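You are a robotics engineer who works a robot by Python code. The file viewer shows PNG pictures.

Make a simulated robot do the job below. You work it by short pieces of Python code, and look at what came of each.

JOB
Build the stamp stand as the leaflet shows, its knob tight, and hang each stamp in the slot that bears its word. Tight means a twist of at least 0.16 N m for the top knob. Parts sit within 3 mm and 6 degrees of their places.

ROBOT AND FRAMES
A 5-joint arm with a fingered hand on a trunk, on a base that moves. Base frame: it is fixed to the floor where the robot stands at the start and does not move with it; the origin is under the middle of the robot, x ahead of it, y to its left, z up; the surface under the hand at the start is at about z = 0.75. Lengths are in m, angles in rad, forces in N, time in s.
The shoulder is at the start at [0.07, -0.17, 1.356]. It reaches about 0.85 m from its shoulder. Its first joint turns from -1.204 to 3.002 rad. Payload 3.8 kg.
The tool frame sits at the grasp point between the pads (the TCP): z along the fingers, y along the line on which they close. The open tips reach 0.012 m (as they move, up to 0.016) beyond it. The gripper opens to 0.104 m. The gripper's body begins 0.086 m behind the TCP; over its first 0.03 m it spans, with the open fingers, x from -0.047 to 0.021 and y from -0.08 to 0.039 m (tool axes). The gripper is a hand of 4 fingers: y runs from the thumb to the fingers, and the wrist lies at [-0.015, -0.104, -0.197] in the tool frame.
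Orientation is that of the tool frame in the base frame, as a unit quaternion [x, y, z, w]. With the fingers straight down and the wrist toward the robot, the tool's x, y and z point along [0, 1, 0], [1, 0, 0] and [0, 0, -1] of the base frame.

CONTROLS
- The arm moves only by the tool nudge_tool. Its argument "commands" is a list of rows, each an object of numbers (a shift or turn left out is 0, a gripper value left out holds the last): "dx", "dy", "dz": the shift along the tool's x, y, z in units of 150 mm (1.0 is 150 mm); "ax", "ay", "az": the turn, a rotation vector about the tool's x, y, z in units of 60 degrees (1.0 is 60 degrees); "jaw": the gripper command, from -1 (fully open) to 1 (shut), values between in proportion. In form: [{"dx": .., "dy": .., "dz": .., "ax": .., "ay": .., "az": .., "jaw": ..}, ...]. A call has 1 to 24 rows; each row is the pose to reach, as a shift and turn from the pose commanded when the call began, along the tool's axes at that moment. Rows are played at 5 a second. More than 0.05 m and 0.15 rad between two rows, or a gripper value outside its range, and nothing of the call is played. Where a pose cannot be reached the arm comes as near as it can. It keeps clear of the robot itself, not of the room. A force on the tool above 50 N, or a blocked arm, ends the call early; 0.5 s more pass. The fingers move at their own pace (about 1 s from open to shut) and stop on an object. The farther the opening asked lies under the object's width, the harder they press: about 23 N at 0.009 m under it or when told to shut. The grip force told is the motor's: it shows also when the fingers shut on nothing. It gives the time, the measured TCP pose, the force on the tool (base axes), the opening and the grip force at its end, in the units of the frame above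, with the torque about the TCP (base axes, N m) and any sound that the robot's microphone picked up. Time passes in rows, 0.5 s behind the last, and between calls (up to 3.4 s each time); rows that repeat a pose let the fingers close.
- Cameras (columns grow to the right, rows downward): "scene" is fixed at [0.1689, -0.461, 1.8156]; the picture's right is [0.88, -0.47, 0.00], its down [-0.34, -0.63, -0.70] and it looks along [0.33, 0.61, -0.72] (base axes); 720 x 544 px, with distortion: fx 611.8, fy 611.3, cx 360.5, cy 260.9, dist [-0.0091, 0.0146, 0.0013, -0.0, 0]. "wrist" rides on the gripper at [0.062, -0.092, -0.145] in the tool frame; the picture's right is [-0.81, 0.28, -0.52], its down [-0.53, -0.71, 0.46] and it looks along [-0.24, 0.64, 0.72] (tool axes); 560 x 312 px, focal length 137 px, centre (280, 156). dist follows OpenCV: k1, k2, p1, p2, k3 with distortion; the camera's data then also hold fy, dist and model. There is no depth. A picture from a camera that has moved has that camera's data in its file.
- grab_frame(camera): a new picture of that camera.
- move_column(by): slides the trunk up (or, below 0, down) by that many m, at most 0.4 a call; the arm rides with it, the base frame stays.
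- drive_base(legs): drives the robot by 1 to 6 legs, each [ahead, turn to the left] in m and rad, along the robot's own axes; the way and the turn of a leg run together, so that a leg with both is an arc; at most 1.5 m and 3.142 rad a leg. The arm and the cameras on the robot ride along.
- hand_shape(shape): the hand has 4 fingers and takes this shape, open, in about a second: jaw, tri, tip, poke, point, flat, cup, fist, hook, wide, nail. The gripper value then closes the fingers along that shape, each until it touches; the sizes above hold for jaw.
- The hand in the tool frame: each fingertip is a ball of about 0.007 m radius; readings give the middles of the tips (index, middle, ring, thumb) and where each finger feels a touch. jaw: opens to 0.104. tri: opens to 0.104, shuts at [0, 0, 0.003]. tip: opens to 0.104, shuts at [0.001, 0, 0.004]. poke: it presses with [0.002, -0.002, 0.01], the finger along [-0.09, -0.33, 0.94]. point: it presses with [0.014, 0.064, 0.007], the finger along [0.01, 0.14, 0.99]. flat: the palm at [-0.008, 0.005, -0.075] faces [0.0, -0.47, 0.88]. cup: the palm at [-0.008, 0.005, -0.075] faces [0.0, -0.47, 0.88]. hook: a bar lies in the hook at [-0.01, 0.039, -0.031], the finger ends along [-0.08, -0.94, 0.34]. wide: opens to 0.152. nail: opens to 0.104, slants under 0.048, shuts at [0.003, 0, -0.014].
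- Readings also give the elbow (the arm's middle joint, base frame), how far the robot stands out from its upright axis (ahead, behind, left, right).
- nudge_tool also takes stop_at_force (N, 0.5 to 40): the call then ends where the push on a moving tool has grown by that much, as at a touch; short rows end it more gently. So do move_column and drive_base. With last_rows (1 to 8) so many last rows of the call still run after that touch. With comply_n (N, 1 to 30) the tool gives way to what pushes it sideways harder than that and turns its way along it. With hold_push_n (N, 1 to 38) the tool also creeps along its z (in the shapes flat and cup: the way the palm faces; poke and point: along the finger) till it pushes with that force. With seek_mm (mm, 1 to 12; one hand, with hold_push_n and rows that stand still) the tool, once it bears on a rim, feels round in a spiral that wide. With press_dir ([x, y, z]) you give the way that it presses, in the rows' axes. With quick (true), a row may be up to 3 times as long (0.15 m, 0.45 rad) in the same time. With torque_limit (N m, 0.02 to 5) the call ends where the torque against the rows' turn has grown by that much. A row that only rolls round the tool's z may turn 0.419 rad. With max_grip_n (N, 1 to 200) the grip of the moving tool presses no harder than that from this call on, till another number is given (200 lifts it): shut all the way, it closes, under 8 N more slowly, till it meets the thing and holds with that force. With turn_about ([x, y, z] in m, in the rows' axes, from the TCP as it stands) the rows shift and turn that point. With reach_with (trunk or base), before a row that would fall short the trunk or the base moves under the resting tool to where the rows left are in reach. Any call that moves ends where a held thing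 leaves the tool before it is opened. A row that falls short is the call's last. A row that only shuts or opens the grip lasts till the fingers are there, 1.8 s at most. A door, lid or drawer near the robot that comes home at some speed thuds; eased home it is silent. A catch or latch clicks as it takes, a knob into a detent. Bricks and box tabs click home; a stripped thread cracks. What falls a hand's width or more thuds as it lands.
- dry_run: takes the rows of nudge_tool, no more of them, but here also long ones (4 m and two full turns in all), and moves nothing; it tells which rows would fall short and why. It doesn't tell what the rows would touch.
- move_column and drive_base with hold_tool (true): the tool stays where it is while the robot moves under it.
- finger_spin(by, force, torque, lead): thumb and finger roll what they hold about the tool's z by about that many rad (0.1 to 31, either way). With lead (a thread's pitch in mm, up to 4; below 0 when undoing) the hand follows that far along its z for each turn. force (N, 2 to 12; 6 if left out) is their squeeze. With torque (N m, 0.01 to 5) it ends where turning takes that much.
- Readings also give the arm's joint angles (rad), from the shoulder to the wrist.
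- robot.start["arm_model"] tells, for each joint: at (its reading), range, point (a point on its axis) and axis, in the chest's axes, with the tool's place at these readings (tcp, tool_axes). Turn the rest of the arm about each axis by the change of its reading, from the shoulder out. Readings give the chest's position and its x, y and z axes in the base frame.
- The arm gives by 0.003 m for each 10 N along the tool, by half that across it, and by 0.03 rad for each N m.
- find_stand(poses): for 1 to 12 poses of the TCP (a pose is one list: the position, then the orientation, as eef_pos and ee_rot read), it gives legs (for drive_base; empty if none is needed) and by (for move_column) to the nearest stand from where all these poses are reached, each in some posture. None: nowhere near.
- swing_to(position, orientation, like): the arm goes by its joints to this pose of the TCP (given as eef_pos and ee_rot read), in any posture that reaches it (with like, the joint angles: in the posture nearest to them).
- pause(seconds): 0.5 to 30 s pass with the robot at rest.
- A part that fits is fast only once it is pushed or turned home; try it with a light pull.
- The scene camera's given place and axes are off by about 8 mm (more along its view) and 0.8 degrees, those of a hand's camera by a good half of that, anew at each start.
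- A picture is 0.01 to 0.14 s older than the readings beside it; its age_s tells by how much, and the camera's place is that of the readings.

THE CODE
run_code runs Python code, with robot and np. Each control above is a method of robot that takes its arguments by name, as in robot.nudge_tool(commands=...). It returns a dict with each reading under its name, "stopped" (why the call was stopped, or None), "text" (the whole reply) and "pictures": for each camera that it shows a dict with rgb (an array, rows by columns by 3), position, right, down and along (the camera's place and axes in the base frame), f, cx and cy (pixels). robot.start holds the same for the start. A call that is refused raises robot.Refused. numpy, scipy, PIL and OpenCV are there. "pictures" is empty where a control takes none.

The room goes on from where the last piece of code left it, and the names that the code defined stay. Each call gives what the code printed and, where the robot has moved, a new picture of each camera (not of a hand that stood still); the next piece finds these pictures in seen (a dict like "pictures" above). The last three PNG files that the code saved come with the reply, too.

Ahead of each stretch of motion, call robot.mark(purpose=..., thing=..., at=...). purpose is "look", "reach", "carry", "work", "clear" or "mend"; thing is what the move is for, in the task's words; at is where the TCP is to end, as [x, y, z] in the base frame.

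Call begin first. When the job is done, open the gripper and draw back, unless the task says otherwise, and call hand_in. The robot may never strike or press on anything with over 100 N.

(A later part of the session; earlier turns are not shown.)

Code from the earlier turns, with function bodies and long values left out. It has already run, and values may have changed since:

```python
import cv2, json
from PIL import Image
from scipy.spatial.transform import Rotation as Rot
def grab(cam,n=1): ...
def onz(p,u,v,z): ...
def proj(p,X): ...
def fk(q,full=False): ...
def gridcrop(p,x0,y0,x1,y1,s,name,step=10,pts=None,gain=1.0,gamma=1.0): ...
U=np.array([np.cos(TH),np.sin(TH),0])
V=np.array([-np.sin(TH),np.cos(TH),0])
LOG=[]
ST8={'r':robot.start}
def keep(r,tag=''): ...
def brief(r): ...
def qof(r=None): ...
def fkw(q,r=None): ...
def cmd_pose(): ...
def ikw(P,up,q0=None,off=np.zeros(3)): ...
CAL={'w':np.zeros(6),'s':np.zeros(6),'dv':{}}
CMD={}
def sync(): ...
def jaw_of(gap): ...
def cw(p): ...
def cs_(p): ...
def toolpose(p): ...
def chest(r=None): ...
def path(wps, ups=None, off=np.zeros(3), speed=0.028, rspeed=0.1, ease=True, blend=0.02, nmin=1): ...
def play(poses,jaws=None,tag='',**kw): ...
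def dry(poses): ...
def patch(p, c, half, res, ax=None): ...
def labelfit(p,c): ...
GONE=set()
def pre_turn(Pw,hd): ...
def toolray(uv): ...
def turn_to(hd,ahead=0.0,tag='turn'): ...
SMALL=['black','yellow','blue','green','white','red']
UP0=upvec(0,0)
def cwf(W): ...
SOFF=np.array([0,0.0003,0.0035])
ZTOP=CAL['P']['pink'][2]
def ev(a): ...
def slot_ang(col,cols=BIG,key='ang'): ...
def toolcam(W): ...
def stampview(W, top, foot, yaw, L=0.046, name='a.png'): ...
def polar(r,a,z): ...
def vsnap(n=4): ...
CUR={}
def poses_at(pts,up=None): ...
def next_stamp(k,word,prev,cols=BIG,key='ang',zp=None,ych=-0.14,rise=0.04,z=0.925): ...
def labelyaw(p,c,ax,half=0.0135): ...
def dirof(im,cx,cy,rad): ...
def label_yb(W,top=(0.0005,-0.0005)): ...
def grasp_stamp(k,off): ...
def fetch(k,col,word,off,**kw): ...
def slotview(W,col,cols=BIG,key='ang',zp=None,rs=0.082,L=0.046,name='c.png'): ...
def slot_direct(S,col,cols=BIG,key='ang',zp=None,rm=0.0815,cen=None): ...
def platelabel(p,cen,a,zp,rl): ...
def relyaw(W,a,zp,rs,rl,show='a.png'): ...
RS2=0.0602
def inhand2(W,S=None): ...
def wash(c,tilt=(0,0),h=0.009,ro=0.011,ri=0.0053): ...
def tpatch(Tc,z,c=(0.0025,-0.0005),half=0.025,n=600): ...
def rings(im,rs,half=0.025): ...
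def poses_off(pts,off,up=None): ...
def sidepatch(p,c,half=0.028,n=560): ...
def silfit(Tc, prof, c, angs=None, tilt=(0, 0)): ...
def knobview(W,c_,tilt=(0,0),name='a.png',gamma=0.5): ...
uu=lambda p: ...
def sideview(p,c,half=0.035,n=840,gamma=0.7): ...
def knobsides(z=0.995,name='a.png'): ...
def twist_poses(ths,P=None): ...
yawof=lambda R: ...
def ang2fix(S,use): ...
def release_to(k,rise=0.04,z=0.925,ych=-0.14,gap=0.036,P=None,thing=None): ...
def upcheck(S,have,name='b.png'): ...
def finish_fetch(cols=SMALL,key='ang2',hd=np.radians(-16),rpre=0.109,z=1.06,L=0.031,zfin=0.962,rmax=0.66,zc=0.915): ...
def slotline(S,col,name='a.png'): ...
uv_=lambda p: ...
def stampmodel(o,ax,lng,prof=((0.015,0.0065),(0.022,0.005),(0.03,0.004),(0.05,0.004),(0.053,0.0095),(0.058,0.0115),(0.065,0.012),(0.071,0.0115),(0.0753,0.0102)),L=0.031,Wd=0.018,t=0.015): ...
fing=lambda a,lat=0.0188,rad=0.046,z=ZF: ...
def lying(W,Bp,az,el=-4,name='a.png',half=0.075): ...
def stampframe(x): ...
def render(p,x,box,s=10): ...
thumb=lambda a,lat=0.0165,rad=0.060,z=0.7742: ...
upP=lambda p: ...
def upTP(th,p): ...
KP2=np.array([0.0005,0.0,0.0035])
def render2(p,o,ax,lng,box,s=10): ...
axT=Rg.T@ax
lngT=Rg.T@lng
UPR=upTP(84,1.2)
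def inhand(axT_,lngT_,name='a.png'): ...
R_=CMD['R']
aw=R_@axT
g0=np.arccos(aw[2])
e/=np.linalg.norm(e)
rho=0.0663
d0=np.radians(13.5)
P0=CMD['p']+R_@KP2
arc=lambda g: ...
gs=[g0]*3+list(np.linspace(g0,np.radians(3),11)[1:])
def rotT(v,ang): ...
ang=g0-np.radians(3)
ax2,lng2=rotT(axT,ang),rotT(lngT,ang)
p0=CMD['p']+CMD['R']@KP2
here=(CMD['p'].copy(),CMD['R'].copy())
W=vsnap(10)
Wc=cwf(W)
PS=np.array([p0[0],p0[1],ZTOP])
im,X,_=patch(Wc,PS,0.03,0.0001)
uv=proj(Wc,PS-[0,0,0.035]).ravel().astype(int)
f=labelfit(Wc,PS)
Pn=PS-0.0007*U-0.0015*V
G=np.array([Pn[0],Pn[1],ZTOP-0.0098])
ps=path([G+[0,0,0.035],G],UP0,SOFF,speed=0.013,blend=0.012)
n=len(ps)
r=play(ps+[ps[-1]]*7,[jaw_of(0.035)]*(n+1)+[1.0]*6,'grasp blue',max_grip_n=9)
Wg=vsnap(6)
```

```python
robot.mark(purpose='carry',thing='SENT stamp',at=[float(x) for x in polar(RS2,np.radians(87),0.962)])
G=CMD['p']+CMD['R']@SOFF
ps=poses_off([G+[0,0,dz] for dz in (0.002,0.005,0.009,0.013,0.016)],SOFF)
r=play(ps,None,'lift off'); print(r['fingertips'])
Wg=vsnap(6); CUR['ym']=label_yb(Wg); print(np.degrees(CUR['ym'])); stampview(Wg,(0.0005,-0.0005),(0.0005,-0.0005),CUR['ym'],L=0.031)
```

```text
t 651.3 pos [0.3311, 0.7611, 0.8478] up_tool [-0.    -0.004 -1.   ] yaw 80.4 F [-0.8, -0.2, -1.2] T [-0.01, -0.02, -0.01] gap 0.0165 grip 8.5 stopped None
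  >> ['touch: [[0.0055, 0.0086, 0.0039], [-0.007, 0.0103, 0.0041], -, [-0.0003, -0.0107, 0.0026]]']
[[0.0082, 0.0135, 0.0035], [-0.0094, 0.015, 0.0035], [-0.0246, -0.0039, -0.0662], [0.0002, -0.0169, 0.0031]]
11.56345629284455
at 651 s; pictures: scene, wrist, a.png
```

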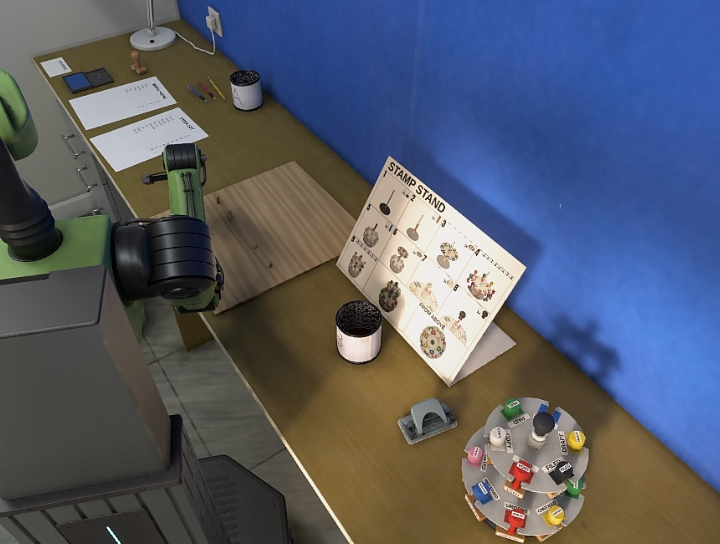

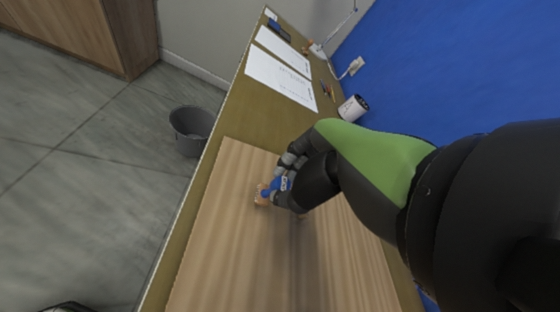

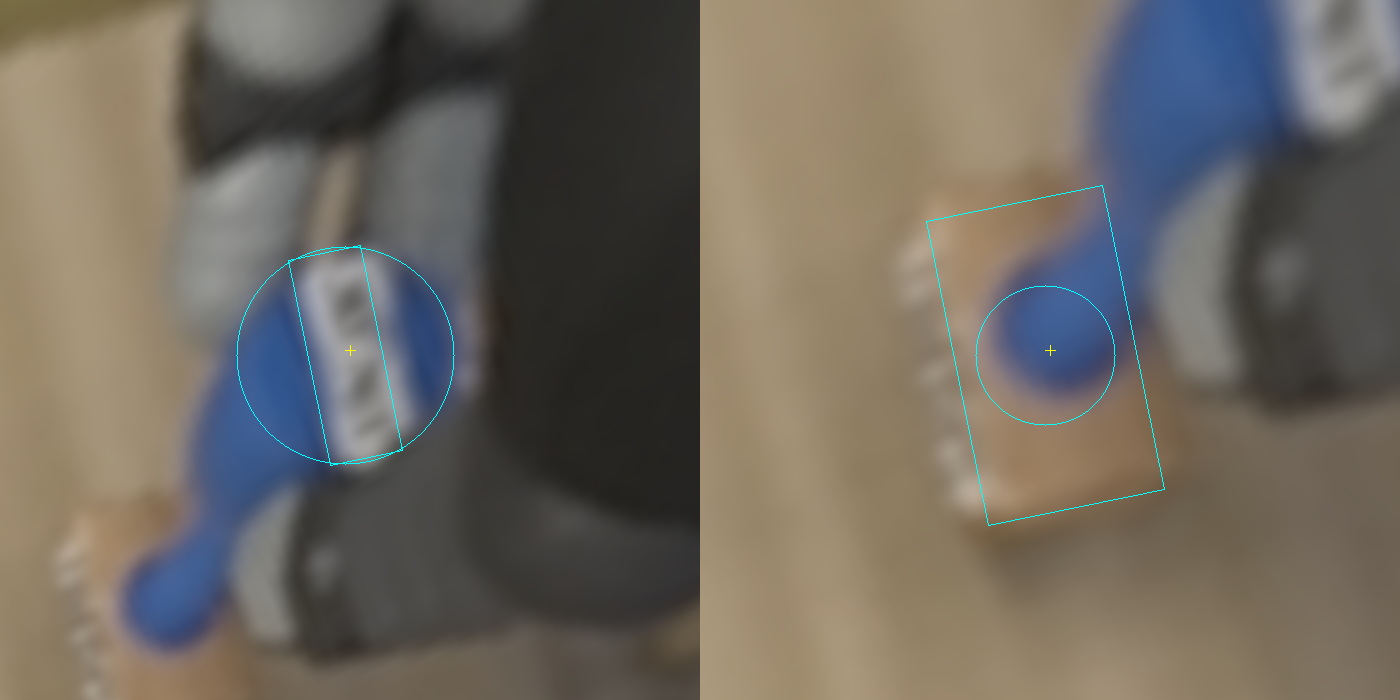

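```python
CUR.update(k='blueB1',col='blue',word='SENT'); GONE.add('blueB1')
r=keep(robot.move_column(by=0.10),'column'); sync(); brief(r); print(r['chest position'])
if not r['stopped'] and r['finger_force']>4:
    hd=np.radians(-16); ph=slot_ang('blue',SMALL,'ang2'); Pw=polar(0.109,ph,0)
    c,Rc=chest(); T=pre_turn([Pw[0],Pw[1],1.06],hd); d=T-c; d[2]=0; n=np.linalg.norm(d); T=T-d/n*(n-0.66)
    ps=path([T],UP0,SOFF,speed=0.022); r=play(ps,None,'lift')
    if not r['stopped']: r=turn_to(hd)
W=vsnap(6); S=grab('scene',8); CUR.update(W=W,S=S); CUR['ym']=label_yb(W); print(np.degrees(CUR['ym']),ST8['r']['fingertips'])
stampview(W,(0.0005,-0.0005),(0.0005,-0.0005),CUR['ym'],L=0.031); o=ang2fix(S,['blue']); slotline(S,'blue','b.png')
```

```text
t 652.8 pos [0.3319, 0.7619, 0.9133] up_tool [ 0.002 -0.004 -1.   ] yaw 80.4 F [-1.0, 0.6, 0.0] T [0.0, 0.0, 0.01] gap 0.0105 grip 9.1 stopped the held thing left the tool; the commanded pose is now the measured one
[0.0436, 0.2121, 1.2361]
-30.562348370774902 [[0.0085, 0.0076, 0.0021], [-0.0101, 0.007, 0.0019], [-0.0246, -0.0039, -0.0662], [0.001, -0.0034, -0.0012]]
[('blue', np.float64(-90.5), np.float64(0.0608))]
at 653 s; pictures: scene, wrist, a.png, b.png
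```

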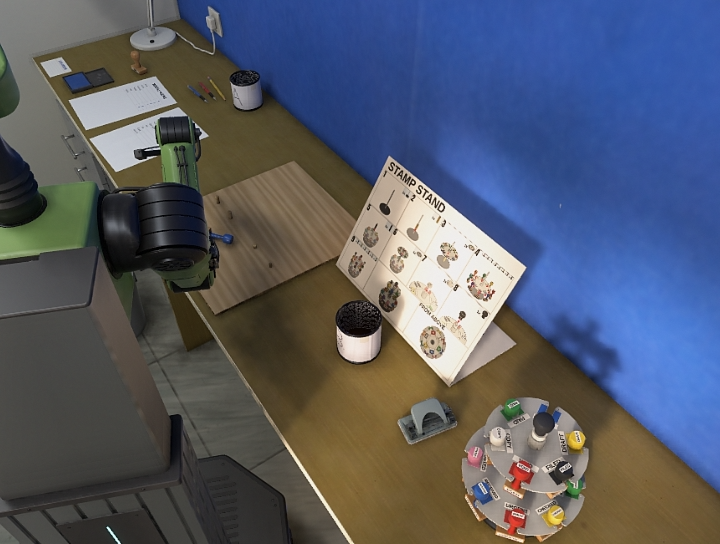

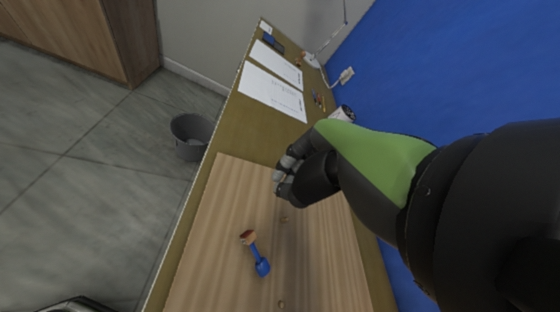

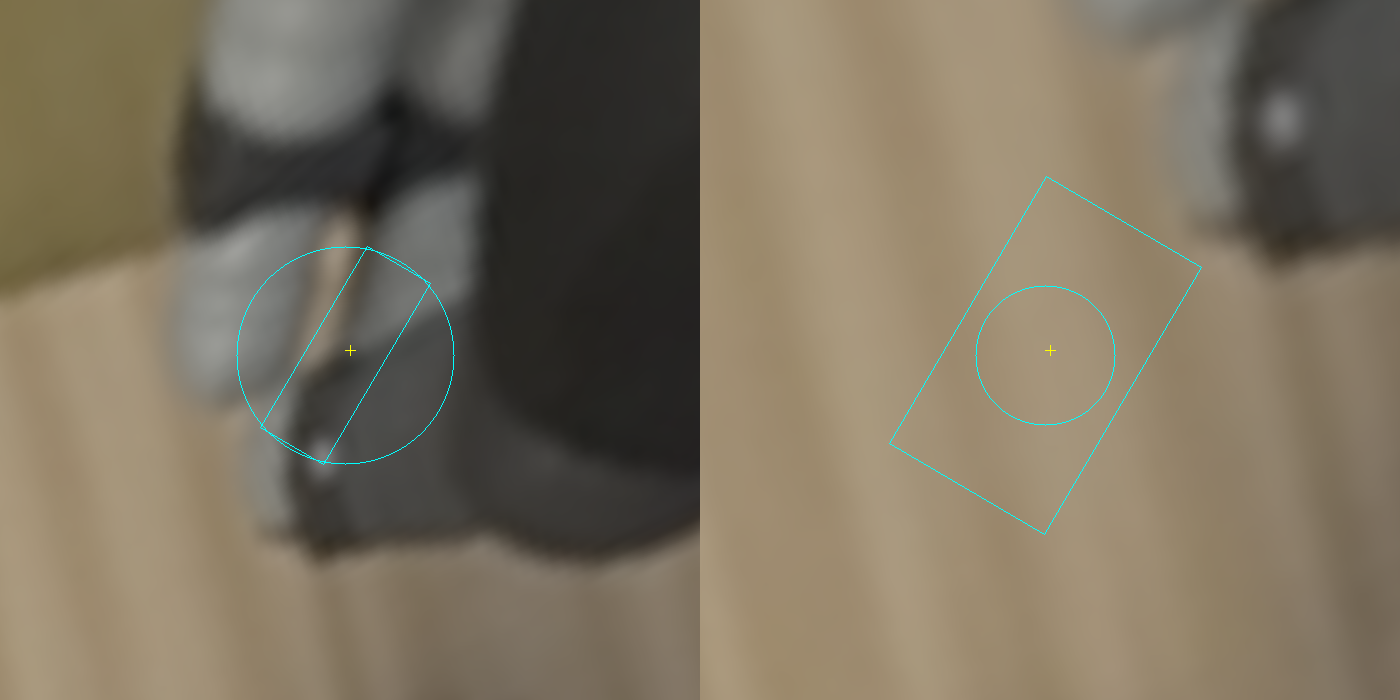

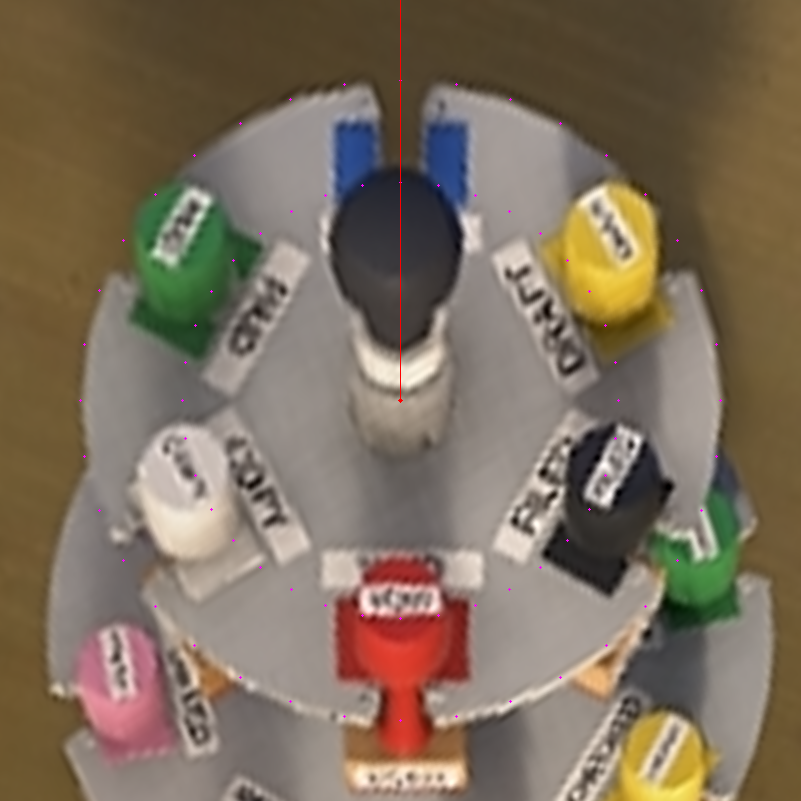

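```python
GONE.discard('blueB1'); print(ST8['r']['text'])
for tag,l in LOG:
    if tag.startswith('grasp') or tag in('lift','lift off','column'): print(tag,l['clock'],l['finger_gap'],l['finger_force'],np.array(l['fingertips'])[[0,1,3]].round(4).tolist(),l.get('touch') if 0 else '')
W=vsnap(12); S=grab('scene',12); CUR['Wf2']=W; CUR['Sf2']=S; Wc=cwf(W); Sc=cs_(S)
Image.fromarray(np.hstack([gridcrop(W,225,220,285,285,12,None,gamma=0.8),gridcrop(S,195,215,245,269.17,14.4,None,gamma=0.8)[:780]])).save('a.png')
for z in (0.771,0.7745,0.778): print(z,onz(Wc,262,267.5,z),onz(Sc,228.5,238.5,z),onz(Wc,248,237,z))
```

```text
clock: 652.8
eef_pos: [0.3319, 0.7619, 0.9133]
ee_rot: [0.084, 0.996, -0.002, -0.001]
ft_force: [-1.0, 0.6, 0.0]
wrist_torque: [0.0, 0.0, 0.01]
finger_gap: 0.0105
finger_force: 9.1
shape: tri
fingertips: [[0.0085, 0.0076, 0.0021], [-0.0101, 0.007, 0.0019], [-0.0246, -0.0039, -0.0662], [0.001, -0.0034, -0.0012]]
joint angles: [0.532, -0.077, 0.0, 1.696, 0.0, -1.588, -0.11]
elbow: [0.2577, 0.4237, 0.9591]
trunk travel left (down, up): [-0.687, 0.253]
robot x, y, heading: [0.0445, 0.2074, 1.276]
stands out: [0.663, 0.272, 0.309, 0.309]
chest position: [0.0436, 0.2121, 1.2361]
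chest axes: [[0.2928, 0.9562, -0.0005], [-0.9562, 0.2928, 0.0004], [0.0005, 0.0004, 1.0]]
stopped: the held thing left the tool; the commanded pose is now the measured one
grasp brass 16.3 0.0112 9.8 [[0.0063, 0.0081, 0.0039], [-0.0108, 0.0118, 0.0029], [0.0003, -0.014, 0.0022]] 
grasp big 58.6 0.0164 18.3 [[0.0091, 0.0157, 0.0043], [-0.0091, 0.0163, 0.0036], [0.0001, -0.0161, 0.0031]] 
grasp pink 92.4 0.0149 7.0 [[0.0098, 0.0164, 0.0041], [-0.009, 0.0138, 0.0038], [0.0011, -0.0177, 0.0035]] 
lift 94.7 0.0172 8.1 [[0.0091, 0.0157, 0.0032], [-0.009, 0.0138, 0.0038], [-0.0002, -0.0165, 0.0035]] 
grasp blueB2 119.2 0.0203 7.8 [[0.0077, 0.0164, 0.003], [-0.0094, 0.0173, 0.004], [0.0005, -0.0149, 0.0023]] 
lift 121.1 0.0197 8.1 [[0.0082, 0.0162, 0.0035], [-0.0097, 0.0152, 0.0032], [0.0, -0.0154, 0.0006]] 
grasp redB1 141.5 0.0175 4.4 [[0.0092, 0.013, 0.0053], [-0.0083, 0.0178, 0.0046], [-0.0005, -0.0209, 0.0027]] 
lift 144.2 0.0174 5.2 [[0.0087, 0.0125, 0.004], [-0.0083, 0.0159, 0.0028], [0.0, -0.0171, 0.0029]] 
grasp yellowB 165.9 0.0175 7.0 [[0.0091, 0.0138, 0.0037], [-0.0093, 0.013, 0.0043], [-0.0005, -0.0177, 0.003]] 
lift 168.2 0.0162 8.5 [[0.0091, 0.0138, 0.0037], [-0.0093, 0.013, 0.0043], [-0.0002, -0.0182, 0.0036]] 
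grasp greenA 188.2 0.0155 9.0 [[0.0087, 0.0135, 0.0045], [-0.0095, 0.0136, 0.0038], [-0.0001, -0.0164, 0.0029]] 
lift 190.0 0.015 8.7 [[0.0081, 0.013, 0.0041], [-0.0095, 0.0136, 0.0038], [-0.0001, -0.0164, 0.0029]] 
grasp orange 213.2 0.0184 9.0 [[0.0084, 0.0138, 0.0035], [-0.0085, 0.0124, 0.0036], [0.0001, -0.0185, 0.0018]] 
lift 215.4 0.0184 9.1 [[0.0084, 0.0138, 0.0035], [-0.0085, 0.0124, 0.0036], [0.0001, -0.0185, 0.0018]] 
grasp teal 236.7 0.019 8.3 [[0.0091, 0.0161, 0.0036], [-0.0094, 0.0138, 0.0027], [0.0001, -0.0175, 0.0016]] 
lift 239.3 0.0171 8.3 [[0.009, 0.0153, 0.0039], [-0.0092, 0.0129, 0.0045], [0.0001, -0.0167, 0.0027]] 
grasp purple 262.7 0.0176 8.8 [[0.0092, 0.0173, 0.0042], [-0.0082, 0.0138, 0.0035], [0.0015, -0.0163, 0.0031]] 
lift 264.6 0.0177 9.2 [[0.0092, 0.0173, 0.0042], [-0.0082, 0.0138, 0.0035], [0.0015, -0.0163, 0.0031]] 
grasp blue again 281.5 0.0163 6.1 [[0.0093, 0.0137, 0.0036], [-0.0092, 0.0135, 0.0038], [0.0003, -0.0183, 0.003]] 
grasp black 294.5 0.0075 6.3 [[0.0088, 0.0121, 0.004], [-0.0088, 0.0115, 0.0039], [0.0008, -0.0103, 0.0029]] 
grasp small 322.7 0.0174 12.4 [[0.0089, 0.0139, 0.004], [-0.0082, 0.0163, 0.0037], [0.0001, -0.016, 0.0032]] 
grasp yellowA 475.0 0.015 6.4 [[0.0093, 0.0127, 0.0039], [-0.0083, 0.0155, 0.0038], [0.0002, -0.0168, 0.0029]] 
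lift 477.8 0.015 6.1 [[0.0093, 0.0127, 0.0039], [-0.0083, 0.0155, 0.0038], [0.0002, -0.0168, 0.0029]] 
grasp black 499.8 0.015 9.7 [[0.0091, 0.0139, 0.004], [-0.0095, 0.0152, 0.004], [0.0007, -0.0169, 0.003]] 
lift 503.3 0.0151 8.6 [[0.0086, 0.0133, 0.0038], [-0.0095, 0.0152, 0.004], [-0.0001, -0.0168, 0.0031]] 
grasp redB2 526.0 0.0177 9.0 [[0.0093, 0.0137, 0.0037], [-0.0088, 0.0154, 0.0033], [-0.0005, -0.0173, 0.0025]] 
lift 529.5 0.0175 9.0 [[0.0093, 0.0137, 0.0037], [-0.0088, 0.0154, 0.0033], [0.0002, -0.0177, 0.0022]] 
grasp white 551.8 0.0166 9.0 [[0.0092, 0.0128, 0.0043], [-0.0085, 0.0157, 0.0045], [0.0004, -0.0169, 0.0031]] 
lift 555.2 0.017 9.1 [[0.0092, 0.0128, 0.0043], [-0.0085, 0.0157, 0.0045], [0.0004, -0.0169, 0.0031]] 
grasp greenB 577.7 0.0182 8.8 [[0.0088, 0.0142, 0.0045], [-0.0093, 0.0146, 0.0039], [-0.0008, -0.0173, 0.0022]] 
lift 580.1 0.0174 9.6 [[0.0093, 0.0127, 0.0038], [-0.0093, 0.0146, 0.0039], [0.0005, -0.0172, 0.0036]] 
grasp blueB1 601.6 0.0177 6.8 [[0.0074, 0.0155, 0.0045], [-0.0094, 0.0145, 0.0033], [0.0005, -0.0163, 0.0026]] 
lift 603.1 0.0053 0.0 [[0.009, 0.0088, 0.0034], [-0.0094, 0.0079, 0.0038], [0.0008, -0.0104, 0.0027]] 
column 619.0 0.0367 0.0 [[0.0003, 0.0248, 0.0034], [-0.0092, -0.0036, -0.0465], [0.0003, -0.026, 0.0033]] 
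grasp blue 650.0 0.017 8.0 [[0.0082, 0.0135, 0.0035], [-0.0094, 0.015, 0.0035], [0.001, -0.0169, 0.0028]] 
lift off 651.3 0.0165 8.5 [[0.0082, 0.0135, 0.0035], [-0.0094, 0.015, 0.0035], [0.0002, -0.0169, 0.0031]] 
column 652.8 0.0105 9.1 [[0.0085, 0.0076, 0.0021], [-0.0101, 0.007, 0.0019], [0.001, -0.0034, -0.0012]] 
0.771 [0.3903 0.6655 0.771 ] [0.3938 0.6737 0.771 ] [0.3518 0.7061 0.771 ]
0.7745 [0.3886 0.6658 0.7745] [0.393  0.6699 0.7745] [0.3506 0.7058 0.7745]
0.778 [0.3869 0.666  0.778 ] [0.3922 0.6661 0.778 ] [0.3494 0.7055 0.778 ]
at 653 s; pictures: a.png
```

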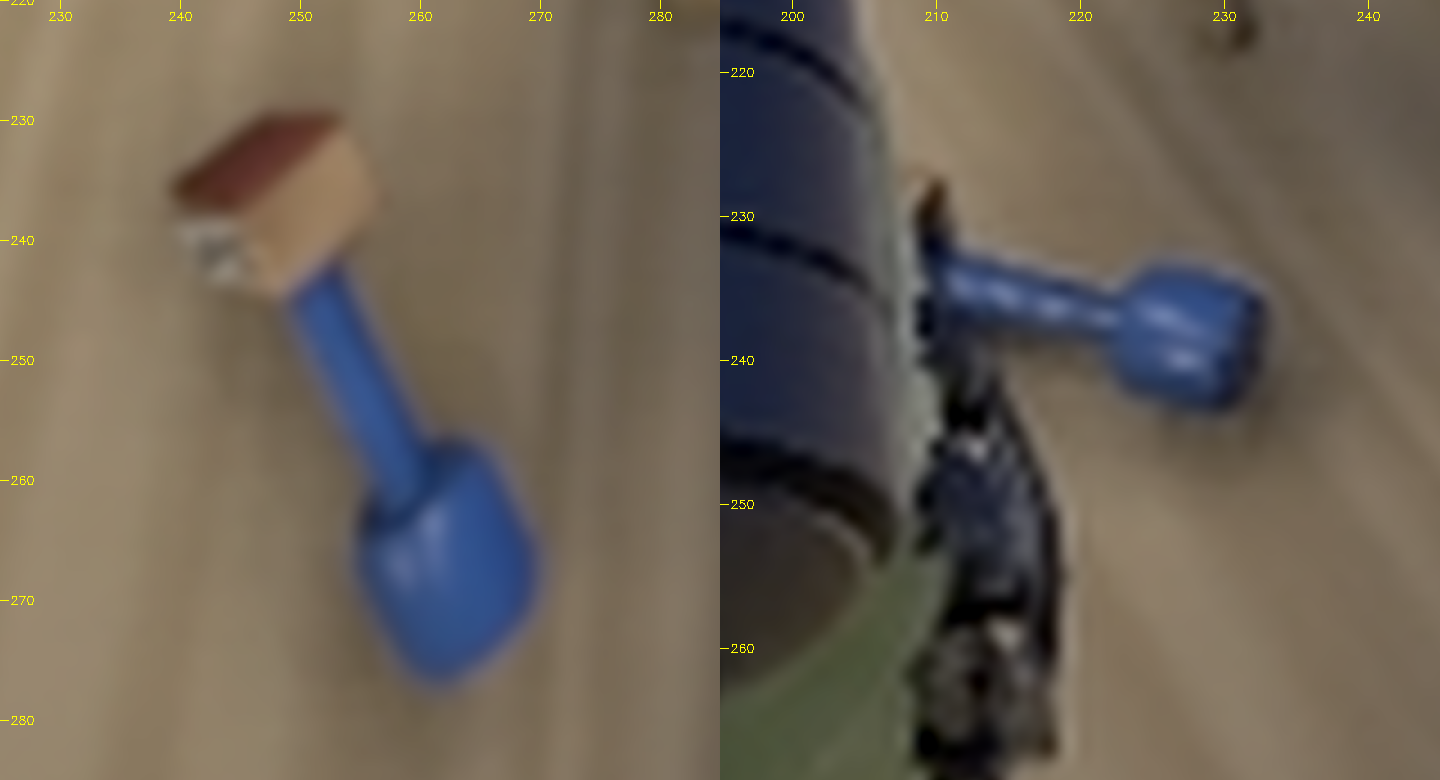

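```python
XS=[0.3452,0.7135,0.7790,-47,-4,0]
o,ax,lng,fr=stampframe(XS); HC=o+0.0645*ax; print(HC)
Image.fromarray(np.hstack([render2(Wc,o,ax,lng,(225,220,285,285),12),render2(Sc,o,ax,lng,(195,215,245,269.17),14.4)[:780]])).save('a.png')
c,Rc=chest(); q=qof()
for th in (20,24,28,32):
    q,ok,sv=ikw(HC,upTP(th,0),q,KP2); p,R=fkw(q); print(th,ok,q.round(2),'yaw %.1f'%yawof(R))
for th in (20,0,-20,-40,-55,-65):
    q,ok,sv=ikw(np.array([0.36,0.70,0.827]),upTP(th,0),q,KP2); p,R,pts,axs=fk(q,True); pts=pts@Rc.T+c; R=Rc@R; p=Rc@p+c
    print(th,ok,q.round(2),'yaw %.1f'%yawof(R),'elbow',pts[2].round(3),'wrist',pts[3].round(3),'cam',(p+R@[0.062,-0.092,-0.145]).round(3))
```

```text
[0.3891 0.6664 0.7745]
20 True [ 0.07  0.13  1.8  -1.16  0.74] yaw 39.5
24 True [ 0.04  0.14  1.81 -1.11  0.84] yaw 35.8
28 True [ 0.01  0.14  1.82 -1.05  0.93] yaw 32.7
32 True [-0.01  0.15  1.82 -0.99  1.01] yaw 30.0
20 True [ 0.19  0.05  1.86 -1.32  0.62] yaw 44.8 elbow [0.269 0.312 0.908] wrist [0.345 0.567 1.01 ] cam [0.29  0.64  0.988]
0 True [ 0.28  0.01  1.79 -1.43  0.02] yaw 71.9 elbow [0.266 0.344 0.918] wrist [0.342 0.596 1.028] cam [0.273 0.632 0.976]
-20 True [ 0.23 -0.03  1.83 -1.34 -0.6 ] yaw 100.0 elbow [0.246 0.336 0.913] wrist [0.325 0.588 1.021] cam [0.269 0.59  0.946]
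-40 True [ 0.1  -0.08  1.9  -1.08 -1.04] yaw 117.2 elbow [0.22  0.296 0.902] wrist [0.304 0.554 0.991] cam [0.275 0.553 0.901]
-55 True [-0.02 -0.1   1.89 -0.78 -1.29] yaw 123.3 elbow [0.2   0.262 0.898] wrist [0.287 0.527 0.955] cam [0.279 0.537 0.862]
-65 True [-0.08 -0.12  1.85 -0.55 -1.42] yaw 125.2 elbow [0.188 0.244 0.898] wrist [0.277 0.514 0.926] cam [0.282 0.532 0.834]
at 653 s; pictures: a.png
```

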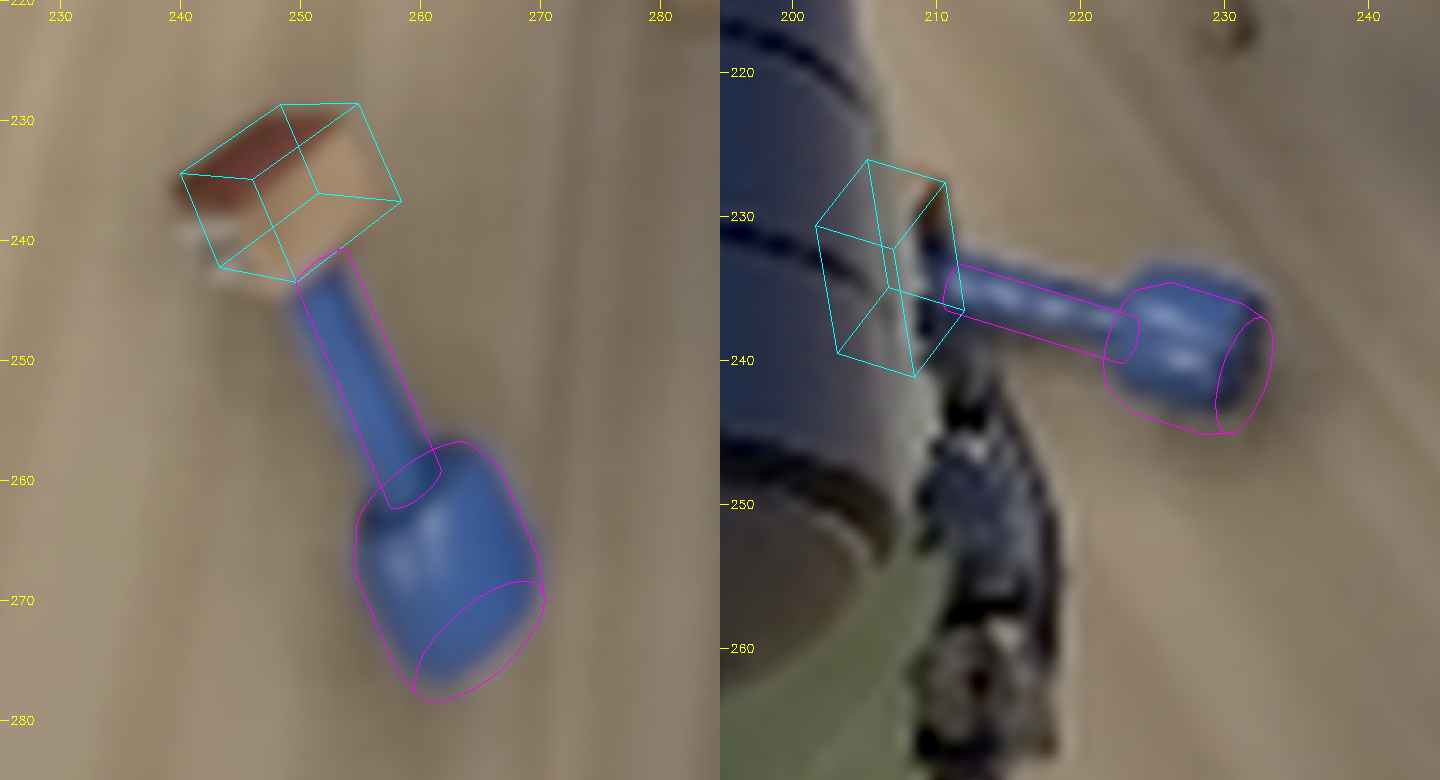

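```python
XS=[0.3440,0.7120,0.7790,-45.5,-4,0]; o,ax,lng,fr=stampframe(XS); HC=o+0.0645*ax; HC[2]=0.7738; print(HC); UPG=upTP(15,0)
robot.mark(purpose='mend',thing='SENT stamp',at=[float(HC[0]),float(HC[1]),0.777])
r=keep(robot.hand_shape(shape='tip'),'shape'); sync(); print(r['fingertips'],r['finger_gap'])
ps=path([HC+[0,0,0.06],HC+[0,0,0.022]],UPG,KP2,speed=0.022,blend=0.025); print(len(ps)); dry(ps)
r=play(ps,jaw_of(0.038),'over head'); print(r['fingertips'])
W=vsnap(12); CUR['Wr1']=W; Wc=cwf(W); box=(235,155,310,220)
Image.fromarray(np.hstack([gridcrop(W,*box,11,None,gamma=0.8),render2(Wc,o,ax,lng,box,11)])).save('a.png')
```

```text
[0.3891 0.6661 0.7738]
[[0.0005, 0.0556, 0.0031], [-0.0092, -0.0041, -0.0463], [-0.0248, -0.0069, -0.0558], [-0.0002, -0.0559, 0.002]] 0.0966
10
dry: every row is in reach
t 657.8 pos [0.39, 0.6664, 0.7957] up_tool [ 0.26  -0.003 -0.966] yaw 43.9 F [0.2, 0.9, 0.5] T [0.01, 0.01, -0.03] gap 0.0391 grip 0.0 stopped None
[[0.0003, 0.0262, 0.0032], [-0.0092, -0.0041, -0.0463], [-0.0251, -0.007, -0.0553], [-0.0003, -0.0271, 0.0029]]
at 658 s; pictures: scene, wrist, a.png
```

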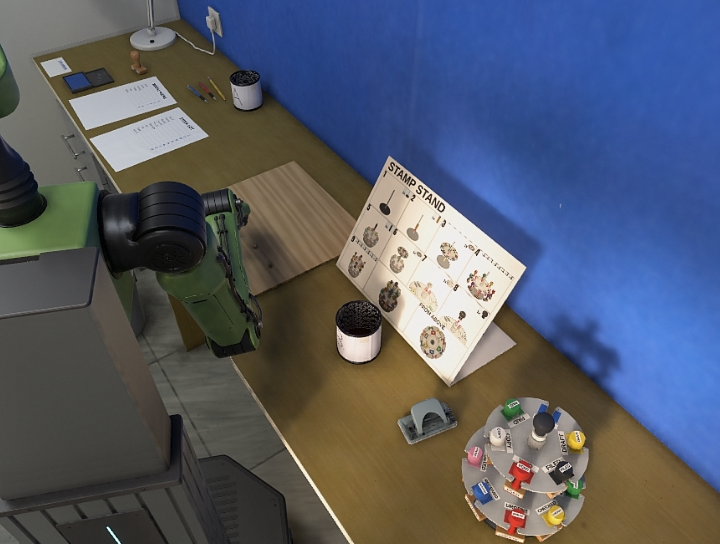

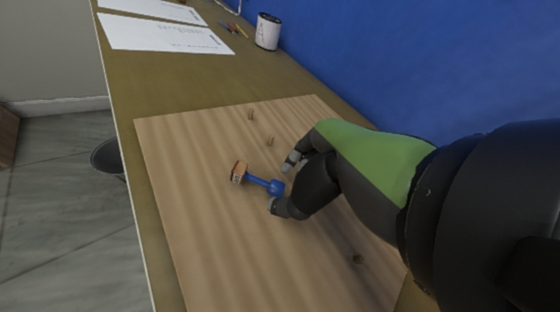

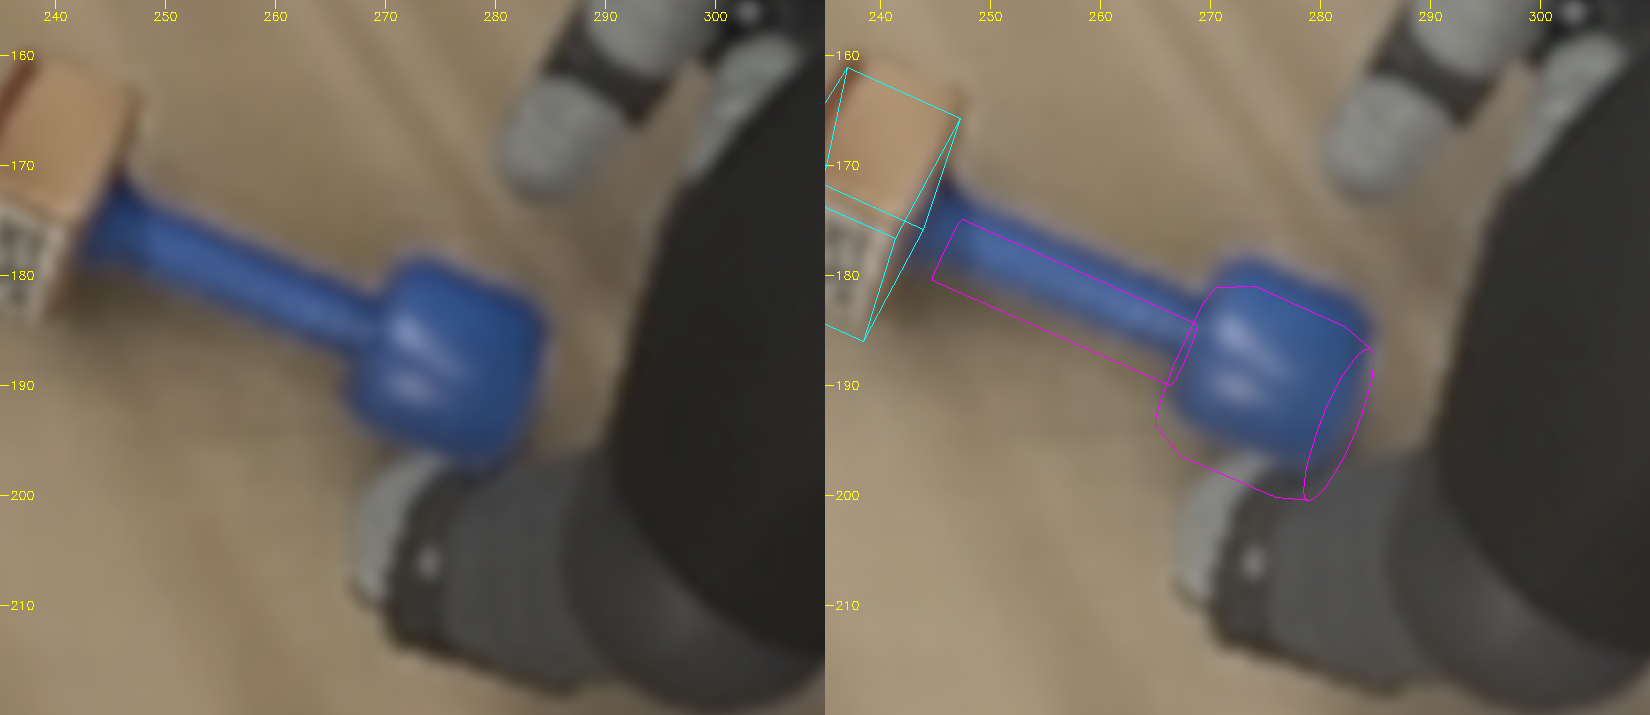

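```python
r=ST8['r']; print('CMD',CMD['p'],'eef',r['eef_pos'],'toolpose',toolpose(W)[0],'fk',fkw(qof())[0],'cmd_pose',cmd_pose()[0],'chest',r['chest position'],r['trunk travel left (down, up)'])
Wm=cw(W)
for z in (0.7742,): print(onz(Wm,275.6,187.7,z),onz(Wc,275.6,187.7,z))
Tc=toolcam(W)
for tag,l in LOG[-12:]: print(tag,l['eef_pos'],l['chest position'],l['trunk travel left (down, up)'])
```

```text
CMD [0.3901 0.6651 0.7991] eef [0.39, 0.6664, 0.7957] toolpose [0.3899 0.6657 0.7975] fk [0.3908 0.6658 0.7968] cmd_pose [0.3901 0.6666 0.7985] chest [0.0432, 0.2109, 1.2362] [-0.687, 0.253]
[0.3914 0.6696 0.7742] [0.3922 0.6694 0.7742]
pinch head [0.3281, 0.8831, 0.7692] [0.0403, 0.2114, 1.1768] [-0.628, 0.312]
lift stamp [0.3271, 0.8286, 0.85] [0.0403, 0.2113, 1.1768] [-0.628, 0.312]
roll [0.3248, 0.788, 0.8429] [0.0403, 0.2113, 1.1768] [-0.628, 0.312]
edge down [0.3247, 0.7906, 0.8245] [0.0402, 0.2111, 1.1768] [-0.629, 0.311]
pivot [0.3342, 0.762, 0.8228] [0.0404, 0.2111, 1.1768] [-0.629, 0.311]
let go [0.3298, 0.7552, 0.8866] [0.0403, 0.2114, 1.1768] [-0.629, 0.311]
shape [0.3298, 0.7553, 0.8865] [0.0403, 0.2113, 1.1768] [-0.629, 0.311]
grasp blue [0.3313, 0.7611, 0.8296] [0.0403, 0.2113, 1.1768] [-0.629, 0.311]
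lift off [0.3311, 0.7611, 0.8478] [0.0403, 0.2113, 1.1768] [-0.629, 0.311]
column [0.3319, 0.7619, 0.9133] [0.0436, 0.2121, 1.2361] [-0.687, 0.253]
shape [0.3305, 0.7612, 0.9116] [0.0431, 0.2117, 1.2363] [-0.687, 0.253]
over head [0.39, 0.6664, 0.7957] [0.0432, 0.2109, 1.2362] [-0.687, 0.253]
at 658 s; pictures: scene, wrist
```

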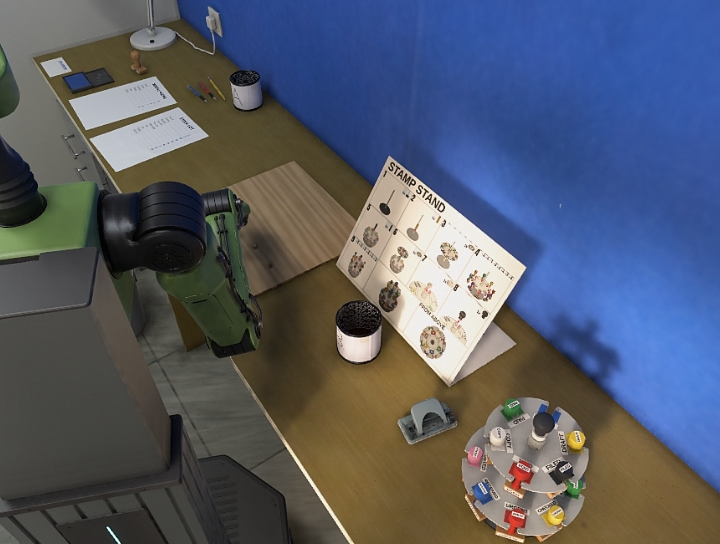

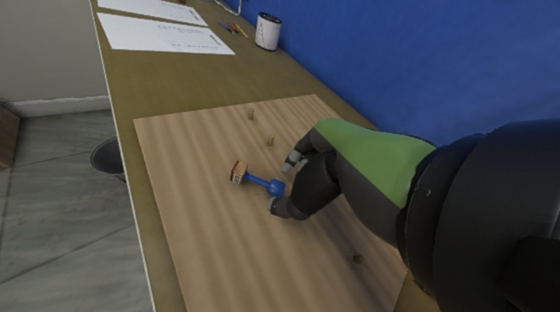

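```python
sync(); HC=np.array([0.3916,0.6699,0.7743])
ps=poses_off([HC+[0,0,dz] for dz in (0.017,0.009,0.003,0.0)],KP2,UPG); dry(ps)
r=play(ps,None,'down to head',stop_at_force=2.0); print(r['fingertips'],CMD['p']+CMD['R']@KP2)
W=vsnap(12); CUR['Wr2']=W; Tc=toolcam(W); box=(225,150,305,215)
Rg=CMD['R']; axT=Rg.T@ax; lngT=Rg.T@lng; print(axT,lngT)
im=render2(Tc,KP2-0.0645*axT,axT,lngT,box,11)
for t in np.array(r['fingertips'])[[0,3]].tolist()+[KP2.tolist()]: cv2.drawMarker(im,tuple(((proj(Tc,np.array(t)).ravel()-box[:2])*11).astype(int).tolist()),(255,255,0),0,14)
Image.fromarray(np.hstack([gridcrop(W,*box,11,None,gamma=0.8),im])).save('a.png')
```

```text
dry: every row is in reach
t 659.3 pos [0.3924, 0.6673, 0.777] up_tool [ 0.26  -0.002 -0.966] yaw 44.4 F [-0.5, -0.2, -0.1] T [-0.02, 0.01, -0.01] gap 0.0392 grip 0.0 stopped None
[[0.0003, 0.0262, 0.0032], [-0.0092, -0.0041, -0.0463], [-0.0251, -0.007, -0.0553], [-0.0003, -0.0271, 0.0029]] [0.3916 0.6699 0.7743]
[-0.9816 -0.0015 -0.1908] [ 0.1908 -0.0001 -0.9816]
at 659 s; pictures: scene, wrist, a.png
```

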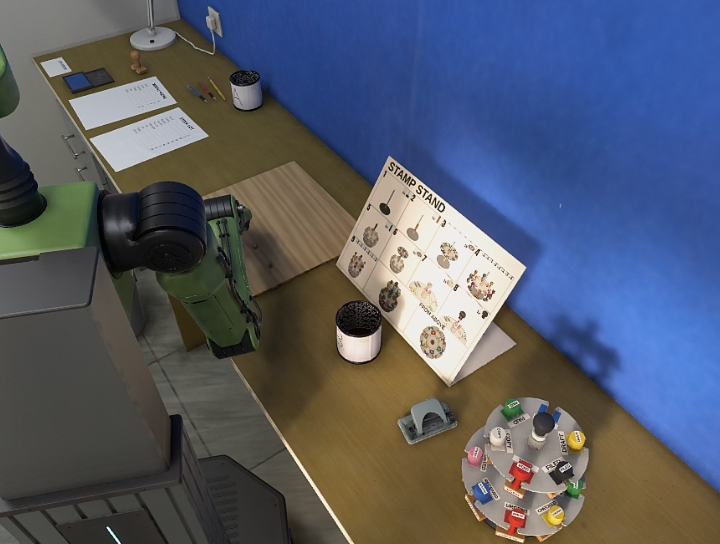

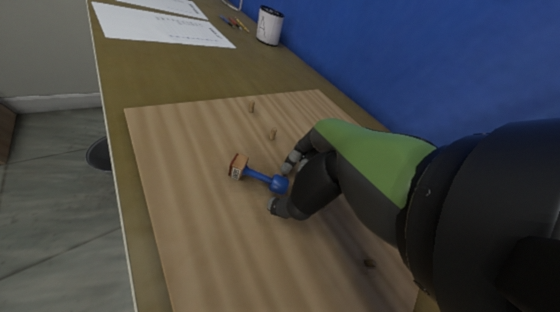

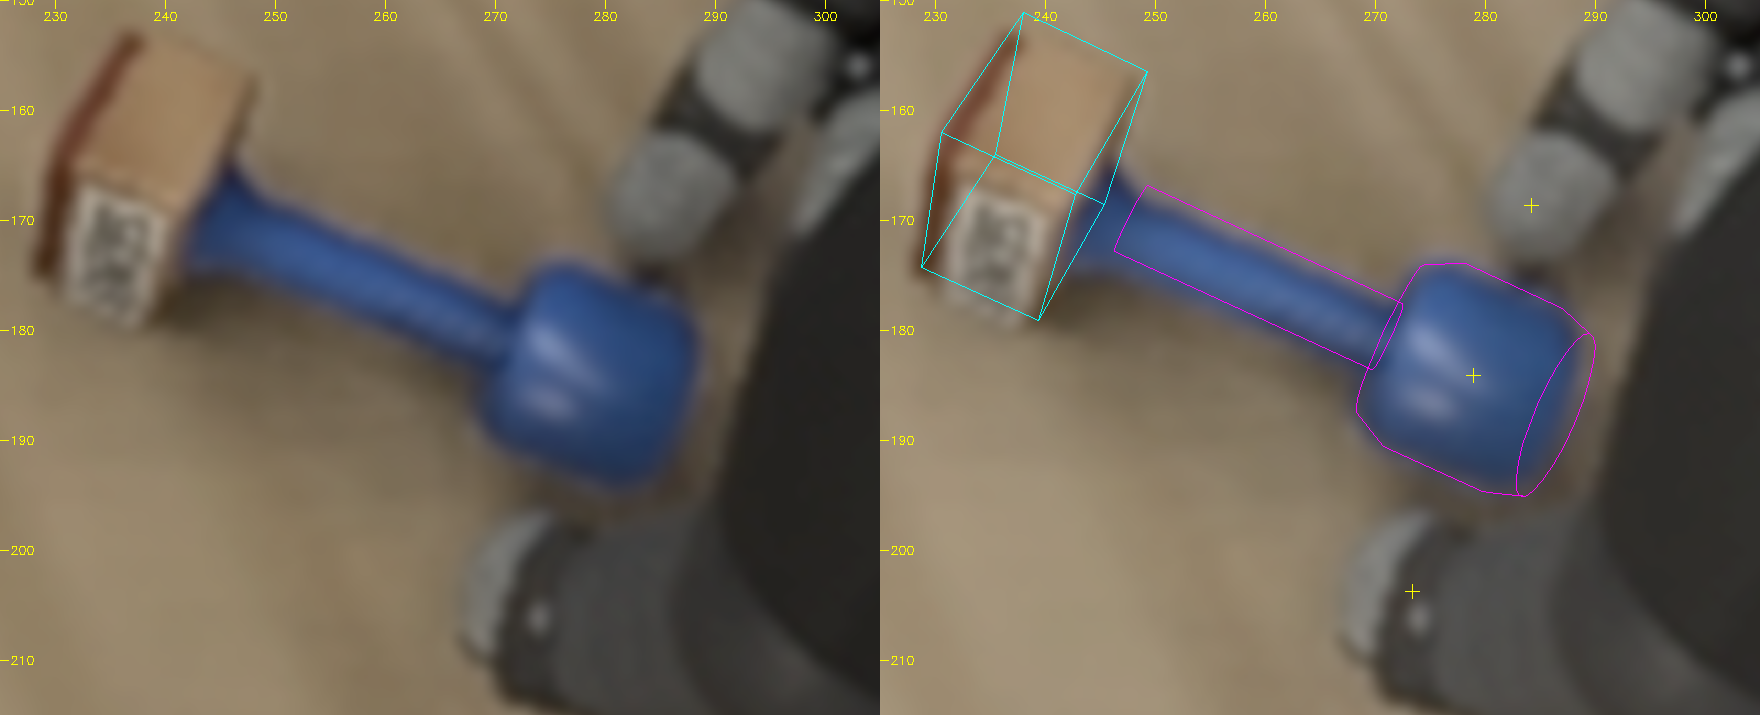

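```python
here=(CMD['p'].copy(),CMD['R'].copy())
r=play([here]*5,1.0,'pinch head',max_grip_n=6); print(r['fingertips'])
W=vsnap(8); Tc=toolcam(W); a=render2(Tc,KP2-0.0645*axT,axT,lngT,box,11)
tl=[l for l in r['text'].split('\n') if l.startswith('touch')]
if tl and tl[0].count('[')==3 and r['finger_gap']>0.018:
    UPR=upTP(-55,0); PD=np.array([0.375,0.675,0.0]); p0=CMD['p']+CMD['R']@KP2
    ps=path([p0+[0,0,0.03],[0.385,0.672,0.835],PD+[0,0,0.842]],[UPG,upTP(-5,0),UPR],KP2,speed=0.014,rspeed=0.11,blend=0.02); print(len(ps)); dry(ps)
    print('lowest',[round(min((p+R@(KP2-0.0645*axT+s*0.0155*lngT))[2] for s in(1,-1)),3) for p,R in ps])
    r=play(ps,None,'lift and roll'); print(r['fingertips'])
    W=vsnap(8); Tc=toolcam(W); a=np.hstack([a,render2(Tc,KP2-0.0645*axT,axT,lngT,box,11)])
Image.fromarray(a).save('a.png')
```

```text
t 661.6 pos [0.3922, 0.6673, 0.777] up_tool [ 0.26  -0.002 -0.966] yaw 44.4 F [0.5, -0.2, 0.1] T [-0.01, -0.01, -0.03] gap 0.0196 grip 5.6 stopped None
  >> ['mean force: [0.06, 0.11, 0.11]', 'touch: [[-0.0008, 0.0125, 0.0053], -, -, [0.0001, -0.0113, 0.0048]]']
[[0.0005, 0.0169, 0.004], [-0.0091, -0.0033, -0.0569], [-0.0251, -0.0045, -0.0644], [0.0001, -0.0182, 0.0033]]
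20
dry: every row is in reach
lowest [np.float64(0.771), np.float64(0.784), np.float64(0.794), np.float64(0.796), np.float64(0.798), np.float64(0.799), np.float64(0.801), np.float64(0.801), np.float64(0.799), np.float64(0.797), np.float64(0.794), np.float64(0.791), np.float64(0.789), np.float64(0.786), np.float64(0.784), np.float64(0.781), np.float64(0.779), np.float64(0.778), np.float64(0.777), np.float64(0.777)]
t 666.0 pos [0.3747, 0.6736, 0.8448] up_tool [-0.821  0.001 -0.57 ] yaw 121.5 F [0.7, -0.1, 0.3] T [0.03, 0.0, 0.0] gap 0.0196 grip 6.1 stopped None
  >> ['touch: [[-0.0001, 0.0121, 0.0055], -, -, [-0.0001, -0.0111, 0.0042]]']
[[0.0005, 0.0169, 0.004], [-0.0091, -0.0019, -0.0578], [-0.0253, -0.0046, -0.0657], [0.0001, -0.0182, 0.0033]]
at 666 s; pictures: scene, wrist, a.png
```

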